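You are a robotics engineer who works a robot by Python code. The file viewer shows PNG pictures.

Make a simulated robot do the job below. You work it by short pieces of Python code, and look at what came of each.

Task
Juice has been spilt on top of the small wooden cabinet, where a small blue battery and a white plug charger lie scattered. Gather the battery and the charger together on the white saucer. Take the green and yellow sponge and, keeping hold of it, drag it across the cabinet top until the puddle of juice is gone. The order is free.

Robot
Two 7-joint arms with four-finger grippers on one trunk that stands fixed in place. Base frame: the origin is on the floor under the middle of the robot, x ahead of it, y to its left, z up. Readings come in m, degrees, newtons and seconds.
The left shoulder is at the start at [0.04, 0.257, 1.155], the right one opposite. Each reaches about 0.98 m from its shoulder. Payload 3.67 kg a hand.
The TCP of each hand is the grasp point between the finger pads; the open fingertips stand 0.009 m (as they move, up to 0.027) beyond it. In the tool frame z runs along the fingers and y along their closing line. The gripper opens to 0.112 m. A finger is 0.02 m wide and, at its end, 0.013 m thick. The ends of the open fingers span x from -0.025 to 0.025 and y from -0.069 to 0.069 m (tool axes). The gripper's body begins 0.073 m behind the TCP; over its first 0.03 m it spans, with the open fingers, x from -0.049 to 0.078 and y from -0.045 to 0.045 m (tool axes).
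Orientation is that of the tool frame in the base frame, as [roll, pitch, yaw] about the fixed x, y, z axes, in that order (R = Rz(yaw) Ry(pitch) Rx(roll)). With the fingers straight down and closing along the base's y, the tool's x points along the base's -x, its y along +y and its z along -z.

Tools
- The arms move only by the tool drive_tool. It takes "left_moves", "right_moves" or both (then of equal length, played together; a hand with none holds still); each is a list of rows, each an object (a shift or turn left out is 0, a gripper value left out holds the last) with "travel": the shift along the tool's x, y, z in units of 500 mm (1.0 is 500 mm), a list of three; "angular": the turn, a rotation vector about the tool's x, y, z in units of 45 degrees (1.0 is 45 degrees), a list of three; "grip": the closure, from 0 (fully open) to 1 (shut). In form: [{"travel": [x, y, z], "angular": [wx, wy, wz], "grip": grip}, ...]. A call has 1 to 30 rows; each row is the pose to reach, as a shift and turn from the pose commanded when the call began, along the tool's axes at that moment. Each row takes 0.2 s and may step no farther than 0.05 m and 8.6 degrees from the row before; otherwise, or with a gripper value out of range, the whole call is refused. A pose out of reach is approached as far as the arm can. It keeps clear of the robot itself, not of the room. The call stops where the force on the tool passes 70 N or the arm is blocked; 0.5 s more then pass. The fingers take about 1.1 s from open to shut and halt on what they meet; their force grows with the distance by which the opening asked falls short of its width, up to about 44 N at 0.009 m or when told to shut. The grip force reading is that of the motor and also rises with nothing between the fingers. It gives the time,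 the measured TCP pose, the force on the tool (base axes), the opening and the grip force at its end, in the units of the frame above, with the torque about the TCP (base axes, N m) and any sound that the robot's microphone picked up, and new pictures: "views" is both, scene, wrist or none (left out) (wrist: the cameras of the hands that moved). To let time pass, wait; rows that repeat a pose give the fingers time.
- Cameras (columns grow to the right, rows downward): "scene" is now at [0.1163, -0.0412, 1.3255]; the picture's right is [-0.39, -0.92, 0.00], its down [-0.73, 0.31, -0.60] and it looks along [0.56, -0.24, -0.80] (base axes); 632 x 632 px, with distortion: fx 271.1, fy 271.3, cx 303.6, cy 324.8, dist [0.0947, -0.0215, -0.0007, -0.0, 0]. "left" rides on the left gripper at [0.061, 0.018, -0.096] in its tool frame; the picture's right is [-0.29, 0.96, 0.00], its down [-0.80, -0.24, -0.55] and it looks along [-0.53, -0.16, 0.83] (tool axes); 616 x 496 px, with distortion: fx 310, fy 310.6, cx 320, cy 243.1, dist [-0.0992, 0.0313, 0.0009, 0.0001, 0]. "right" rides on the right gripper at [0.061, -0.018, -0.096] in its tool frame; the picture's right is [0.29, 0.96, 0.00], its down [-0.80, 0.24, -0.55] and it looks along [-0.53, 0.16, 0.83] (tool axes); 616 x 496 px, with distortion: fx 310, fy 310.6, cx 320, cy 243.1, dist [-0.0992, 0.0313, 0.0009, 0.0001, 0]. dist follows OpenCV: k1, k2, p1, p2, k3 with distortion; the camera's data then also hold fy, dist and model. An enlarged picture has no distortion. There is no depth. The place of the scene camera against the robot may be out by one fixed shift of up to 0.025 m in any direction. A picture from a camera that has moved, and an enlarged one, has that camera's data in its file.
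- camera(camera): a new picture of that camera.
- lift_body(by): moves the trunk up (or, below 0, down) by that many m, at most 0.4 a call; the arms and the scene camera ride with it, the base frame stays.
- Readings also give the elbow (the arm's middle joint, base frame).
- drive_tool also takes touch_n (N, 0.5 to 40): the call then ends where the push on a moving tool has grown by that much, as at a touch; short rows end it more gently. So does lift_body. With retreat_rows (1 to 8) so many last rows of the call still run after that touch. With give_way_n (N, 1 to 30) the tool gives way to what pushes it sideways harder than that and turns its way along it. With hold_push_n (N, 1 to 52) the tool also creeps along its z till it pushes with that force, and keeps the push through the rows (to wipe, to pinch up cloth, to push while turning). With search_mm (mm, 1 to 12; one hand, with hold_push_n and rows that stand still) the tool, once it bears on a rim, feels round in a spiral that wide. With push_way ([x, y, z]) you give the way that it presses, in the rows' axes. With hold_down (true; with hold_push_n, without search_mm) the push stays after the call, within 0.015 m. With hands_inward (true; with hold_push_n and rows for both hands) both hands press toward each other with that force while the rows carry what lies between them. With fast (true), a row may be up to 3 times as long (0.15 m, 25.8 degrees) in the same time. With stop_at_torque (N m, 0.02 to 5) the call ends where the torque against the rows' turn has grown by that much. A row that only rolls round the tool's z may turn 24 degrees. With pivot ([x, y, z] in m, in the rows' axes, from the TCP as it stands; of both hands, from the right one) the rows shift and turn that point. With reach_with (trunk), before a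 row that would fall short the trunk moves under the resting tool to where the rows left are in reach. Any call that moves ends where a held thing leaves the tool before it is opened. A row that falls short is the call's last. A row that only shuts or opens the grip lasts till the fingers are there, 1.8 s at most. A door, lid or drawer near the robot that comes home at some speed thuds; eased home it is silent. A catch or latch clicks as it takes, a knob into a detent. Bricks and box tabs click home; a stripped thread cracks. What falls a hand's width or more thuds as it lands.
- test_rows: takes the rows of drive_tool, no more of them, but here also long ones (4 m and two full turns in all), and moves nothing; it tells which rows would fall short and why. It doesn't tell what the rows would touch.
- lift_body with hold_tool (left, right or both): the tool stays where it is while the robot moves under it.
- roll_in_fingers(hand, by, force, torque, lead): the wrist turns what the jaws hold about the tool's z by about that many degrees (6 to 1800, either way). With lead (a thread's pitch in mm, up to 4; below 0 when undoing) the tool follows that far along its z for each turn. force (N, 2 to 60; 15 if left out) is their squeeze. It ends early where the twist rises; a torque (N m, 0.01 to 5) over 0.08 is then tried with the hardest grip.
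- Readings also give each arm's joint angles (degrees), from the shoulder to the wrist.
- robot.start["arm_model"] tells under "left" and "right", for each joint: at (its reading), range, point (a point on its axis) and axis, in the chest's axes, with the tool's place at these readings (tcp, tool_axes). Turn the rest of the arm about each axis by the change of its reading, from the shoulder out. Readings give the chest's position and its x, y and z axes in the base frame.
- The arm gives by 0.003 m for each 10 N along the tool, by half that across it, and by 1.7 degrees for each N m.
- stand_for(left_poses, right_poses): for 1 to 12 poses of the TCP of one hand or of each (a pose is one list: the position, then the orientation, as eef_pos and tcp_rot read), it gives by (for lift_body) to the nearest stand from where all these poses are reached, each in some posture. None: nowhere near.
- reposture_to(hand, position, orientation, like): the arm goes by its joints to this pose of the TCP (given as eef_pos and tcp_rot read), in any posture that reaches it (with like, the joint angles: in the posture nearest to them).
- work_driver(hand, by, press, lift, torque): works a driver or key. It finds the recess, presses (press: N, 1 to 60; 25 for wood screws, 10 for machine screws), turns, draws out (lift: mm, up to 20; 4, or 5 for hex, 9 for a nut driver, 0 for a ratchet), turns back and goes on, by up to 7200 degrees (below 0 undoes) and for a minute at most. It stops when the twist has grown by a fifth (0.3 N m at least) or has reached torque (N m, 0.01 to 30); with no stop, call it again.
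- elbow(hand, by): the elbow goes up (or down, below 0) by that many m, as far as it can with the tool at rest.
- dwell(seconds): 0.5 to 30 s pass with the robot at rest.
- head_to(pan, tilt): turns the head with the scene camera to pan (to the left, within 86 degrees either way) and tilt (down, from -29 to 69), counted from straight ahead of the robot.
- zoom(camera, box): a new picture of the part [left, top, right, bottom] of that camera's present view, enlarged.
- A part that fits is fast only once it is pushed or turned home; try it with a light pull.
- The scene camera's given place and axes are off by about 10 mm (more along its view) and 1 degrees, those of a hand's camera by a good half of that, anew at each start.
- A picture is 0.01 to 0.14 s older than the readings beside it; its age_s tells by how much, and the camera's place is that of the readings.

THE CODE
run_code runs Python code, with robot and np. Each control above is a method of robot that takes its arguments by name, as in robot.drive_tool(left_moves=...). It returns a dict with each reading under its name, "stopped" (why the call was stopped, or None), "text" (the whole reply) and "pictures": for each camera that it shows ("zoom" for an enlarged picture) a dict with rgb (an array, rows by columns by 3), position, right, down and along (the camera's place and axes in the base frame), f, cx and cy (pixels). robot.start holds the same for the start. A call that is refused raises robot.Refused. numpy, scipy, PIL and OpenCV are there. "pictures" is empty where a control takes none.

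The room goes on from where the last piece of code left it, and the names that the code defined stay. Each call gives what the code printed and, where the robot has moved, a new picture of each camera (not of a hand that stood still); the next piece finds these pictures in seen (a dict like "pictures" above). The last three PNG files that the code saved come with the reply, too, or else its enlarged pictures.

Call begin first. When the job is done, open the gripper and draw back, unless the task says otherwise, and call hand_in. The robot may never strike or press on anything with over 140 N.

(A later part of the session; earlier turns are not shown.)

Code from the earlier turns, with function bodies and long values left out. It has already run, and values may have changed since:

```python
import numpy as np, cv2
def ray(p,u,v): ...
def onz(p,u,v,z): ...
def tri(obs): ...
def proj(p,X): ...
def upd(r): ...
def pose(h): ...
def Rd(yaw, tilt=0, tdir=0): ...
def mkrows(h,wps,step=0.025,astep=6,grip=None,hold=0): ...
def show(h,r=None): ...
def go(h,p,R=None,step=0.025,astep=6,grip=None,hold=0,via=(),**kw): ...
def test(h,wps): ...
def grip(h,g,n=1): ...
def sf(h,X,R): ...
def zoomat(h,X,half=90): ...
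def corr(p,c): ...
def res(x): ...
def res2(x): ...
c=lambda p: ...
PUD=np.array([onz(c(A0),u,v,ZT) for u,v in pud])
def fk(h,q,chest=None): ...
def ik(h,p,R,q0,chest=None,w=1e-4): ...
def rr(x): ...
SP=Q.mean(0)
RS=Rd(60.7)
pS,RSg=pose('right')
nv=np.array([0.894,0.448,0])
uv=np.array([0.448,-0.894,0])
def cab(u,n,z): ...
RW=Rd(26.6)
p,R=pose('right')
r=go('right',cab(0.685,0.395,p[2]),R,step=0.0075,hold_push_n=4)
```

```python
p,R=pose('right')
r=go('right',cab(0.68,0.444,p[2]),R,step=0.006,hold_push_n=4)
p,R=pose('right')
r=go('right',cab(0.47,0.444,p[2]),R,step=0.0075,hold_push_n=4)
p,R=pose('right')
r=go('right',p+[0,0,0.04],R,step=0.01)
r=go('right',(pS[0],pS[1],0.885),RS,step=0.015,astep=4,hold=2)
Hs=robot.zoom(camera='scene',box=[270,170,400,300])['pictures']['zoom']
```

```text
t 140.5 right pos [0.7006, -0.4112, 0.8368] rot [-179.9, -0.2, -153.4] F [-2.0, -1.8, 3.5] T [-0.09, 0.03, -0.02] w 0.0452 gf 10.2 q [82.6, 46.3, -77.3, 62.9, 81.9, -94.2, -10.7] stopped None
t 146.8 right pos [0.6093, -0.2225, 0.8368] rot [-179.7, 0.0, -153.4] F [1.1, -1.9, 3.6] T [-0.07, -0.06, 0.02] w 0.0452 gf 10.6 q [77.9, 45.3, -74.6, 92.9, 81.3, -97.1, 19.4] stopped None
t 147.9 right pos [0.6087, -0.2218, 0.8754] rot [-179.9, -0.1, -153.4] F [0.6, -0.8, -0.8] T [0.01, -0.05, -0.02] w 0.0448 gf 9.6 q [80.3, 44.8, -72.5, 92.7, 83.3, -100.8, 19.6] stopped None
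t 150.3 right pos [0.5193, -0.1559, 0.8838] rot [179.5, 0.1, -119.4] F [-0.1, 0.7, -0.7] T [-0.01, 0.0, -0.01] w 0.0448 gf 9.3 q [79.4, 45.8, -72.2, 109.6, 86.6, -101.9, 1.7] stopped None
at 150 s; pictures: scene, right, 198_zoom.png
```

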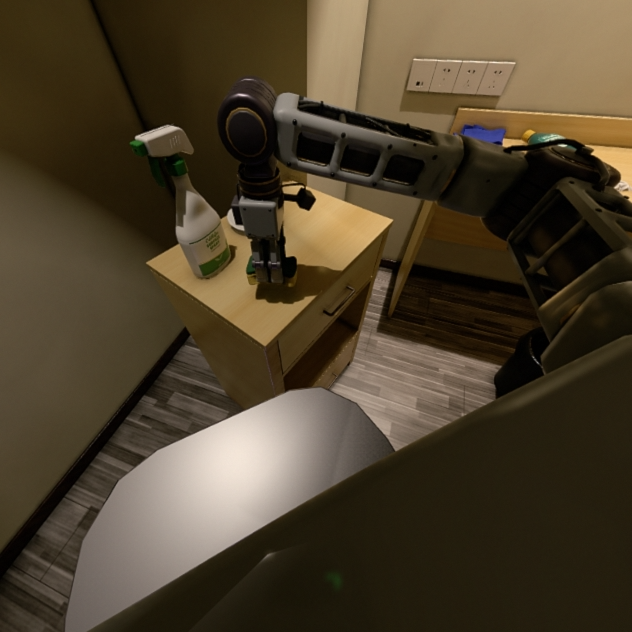

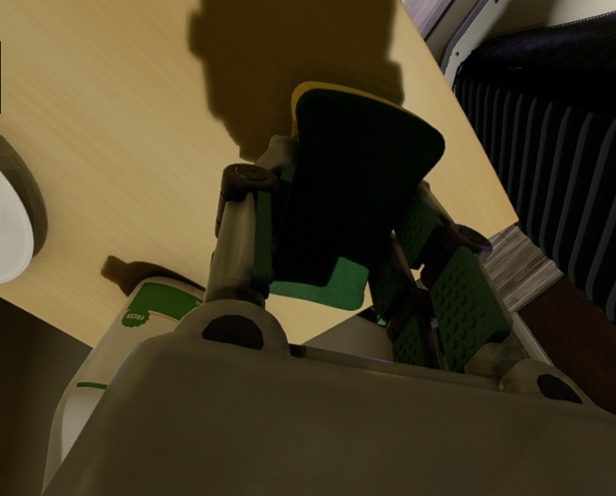

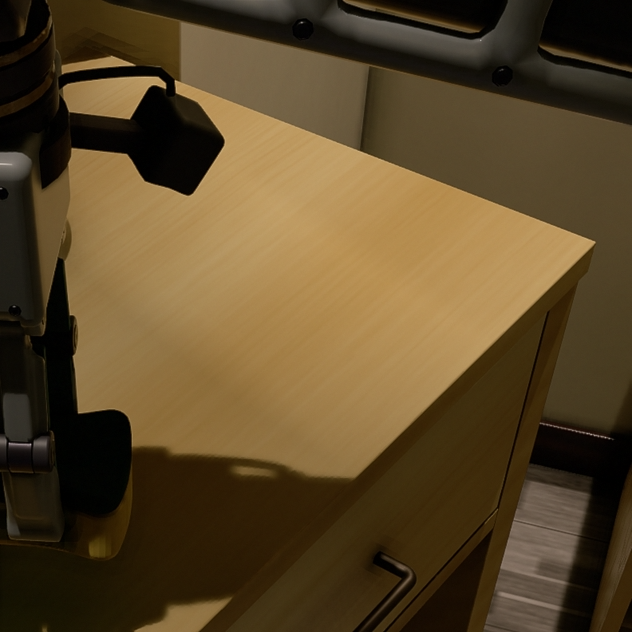

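```python
r=go('right',(SP[0],SP[1],0.853),RS,step=0.008,hold=2)
r=upd(robot.dwell(seconds=0.5));show('right')
r=go('right',(SP[0],SP[1],0.831),RS,step=0.0015,touch_n=2.5)
r=upd(robot.drive_tool(right_moves=[{'travel':[0,0,0],'grip':g} for g in (0.56,0.5,0.44,0.38,0.3,0.2,0.2)]));show('right')
p,R=pose('right')
r=go('right',p+[0,0,0.09],R,step=0.012,hold=1)
r=go('right',(0.60,-0.34,0.98),Rd(20),step=0.02,grip=0.0,hold=2)
Hw=robot.zoom(camera='right',box=[150,0,550,320])['pictures']['zoom']
Hs=robot.zoom(camera='scene',box=[140,110,400,370])['pictures']['zoom']
```

```text
t 151.8 right pos [0.5183, -0.1556, 0.8547] rot [-179.5, 0.0, -119.4] F [-0.5, 0.2, -0.8] T [-0.01, 0.01, -0.03] w 0.0448 gf 10.2 q [77.1, 46.3, -73.6, 110.6, 83.3, -99.4, 1.7] stopped None
t 152.3 right pos [0.5185, -0.1557, 0.8548] rot [-179.5, 0.0, -119.4] F [-0.9, 0.3, 0.5] T [-0.03, -0.01, 0.04] w 0.0448 gf 9.7 q [77.1, 46.3, -73.6, 110.6, 83.3, -99.4, 1.7] stopped None
t 155.3 right pos [0.5181, -0.1537, 0.8407] rot [-179.9, 0.0, -119.3] F [-0.4, 0.3, 1.0] T [0.0, 0.0, 0.02] w 0.0448 gf 9.6 q [75.8, 46.2, -74.1, 110.1, 82.4, -98.4, 1.4] stopped stopped in row 12 (right hand): the force on the tool changed by as much as was asked; the commanded pose now lies on the row's line, as far along as the tool got
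t 157.4 right pos [0.518, -0.1539, 0.8402] rot [-179.7, -0.2, -119.4] F [0.0, -0.2, 0.3] T [-0.04, -0.01, -0.02] w 0.0893 gf 0.0 q [75.8, 46.1, -74.2, 110.3, 82.1, -98.5, 1.5] stopped None
t 159.8 right pos [0.5197, -0.1555, 0.9285] rot [-179.7, -0.2, -119.4] F [-0.6, 0.2, -0.1] T [0.0, -0.04, 0.0] w 0.0893 gf 0.1 q [84.0, 45.0, -71.3, 108.7, 90.0, -105.0, 2.4] stopped None
t 162.6 right pos [0.5988, -0.3414, 0.9806] rot [179.7, 0.2, -159.9] F [0.8, 0.6, 0.1] T [-0.01, 0.05, -0.02] w 0.1119 gf 0.0 q [87.4, 55.3, -67.9, 90.3, 88.7, -109.5, 14.5] stopped None
at 163 s; pictures: scene, right, 206_zoom.png, 207_zoom.png
```

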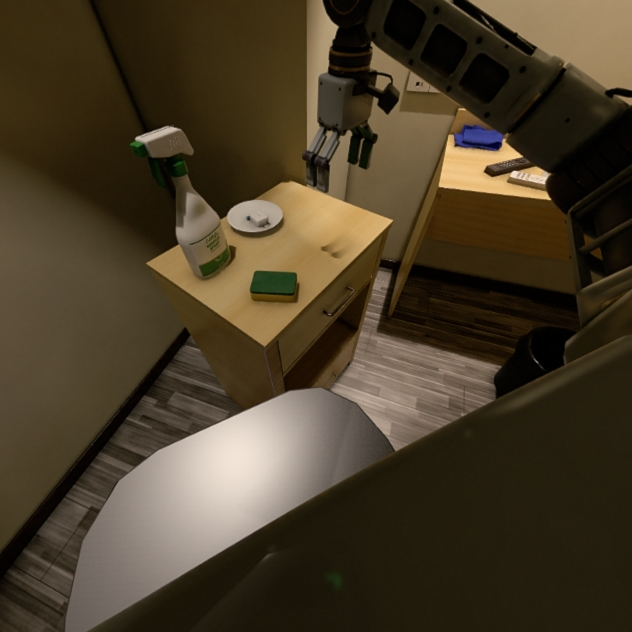

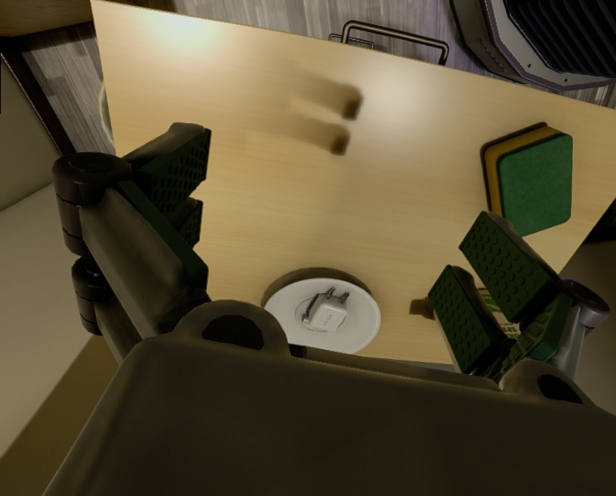

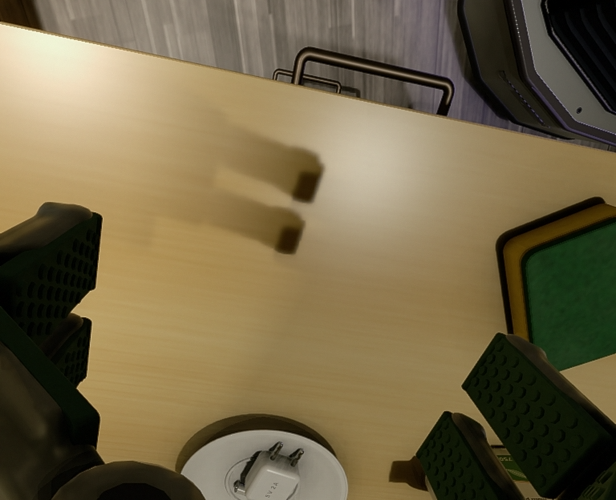

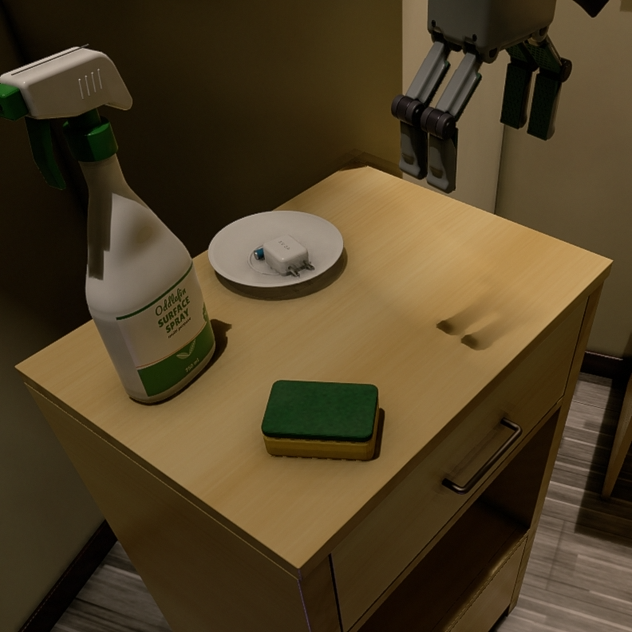

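```python
r=go('right',(0.44,-0.44,1.0),Rd(0,5,0),step=0.02,hold=2)
r=upd(robot.dwell(seconds=2))
Hw=robot.zoom(camera='right',box=[200,120,520,380])['pictures']['zoom']
Hs=robot.zoom(camera='scene',box=[215,160,400,345])['pictures']['zoom']
Hs2=robot.zoom(camera='scene',box=[220,182,290,252])['pictures']['zoom']
```

```text
t 165.2 right pos [0.4401, -0.4406, 0.9993] rot [179.8, 5.1, -179.9] F [0.1, -0.2, -0.1] T [0.0, 0.0, 0.0] w 0.1119 gf 0.1 q [83.0, 88.1, -60.1, 117.8, 98.0, -105.7, 30.6] stopped None
at 167 s; pictures: scene, right, 211_zoom.png, 212_zoom.png, 213_zoom.png
```

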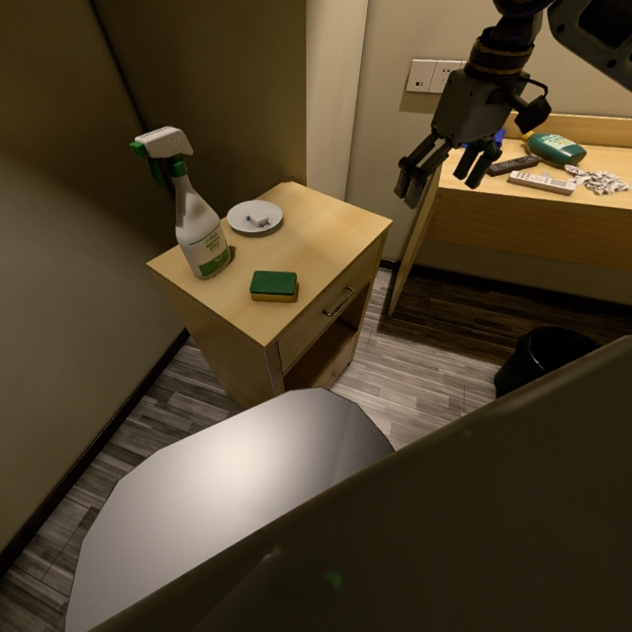

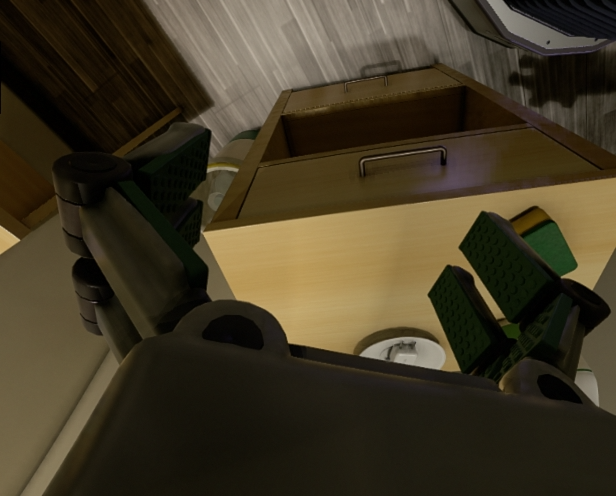

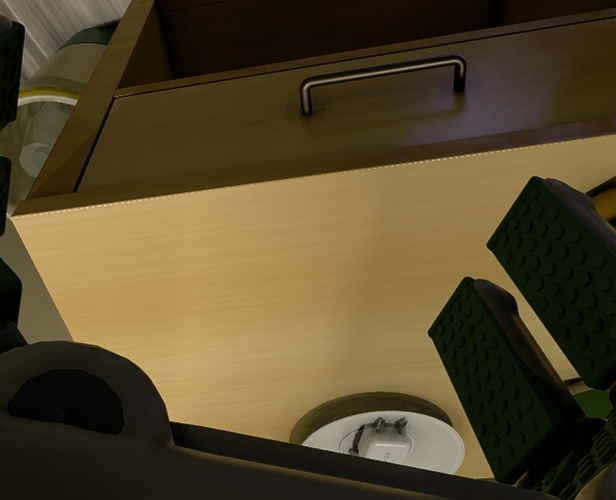

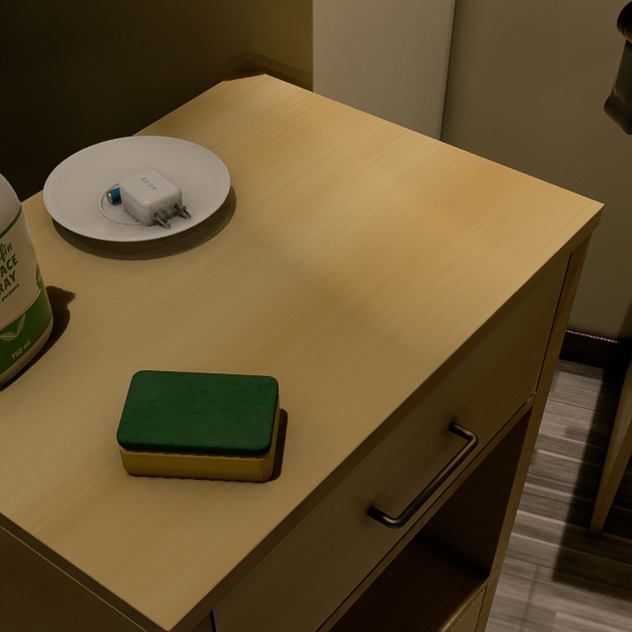

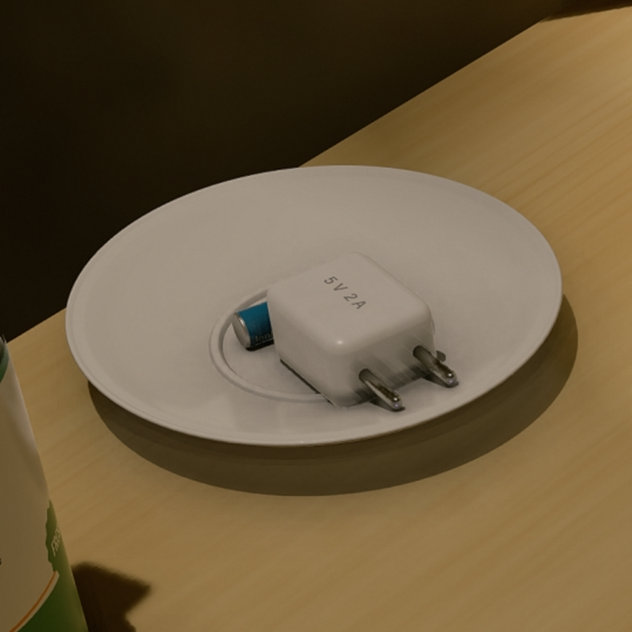

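Request:
hand_in()

```text
Handed in.
```

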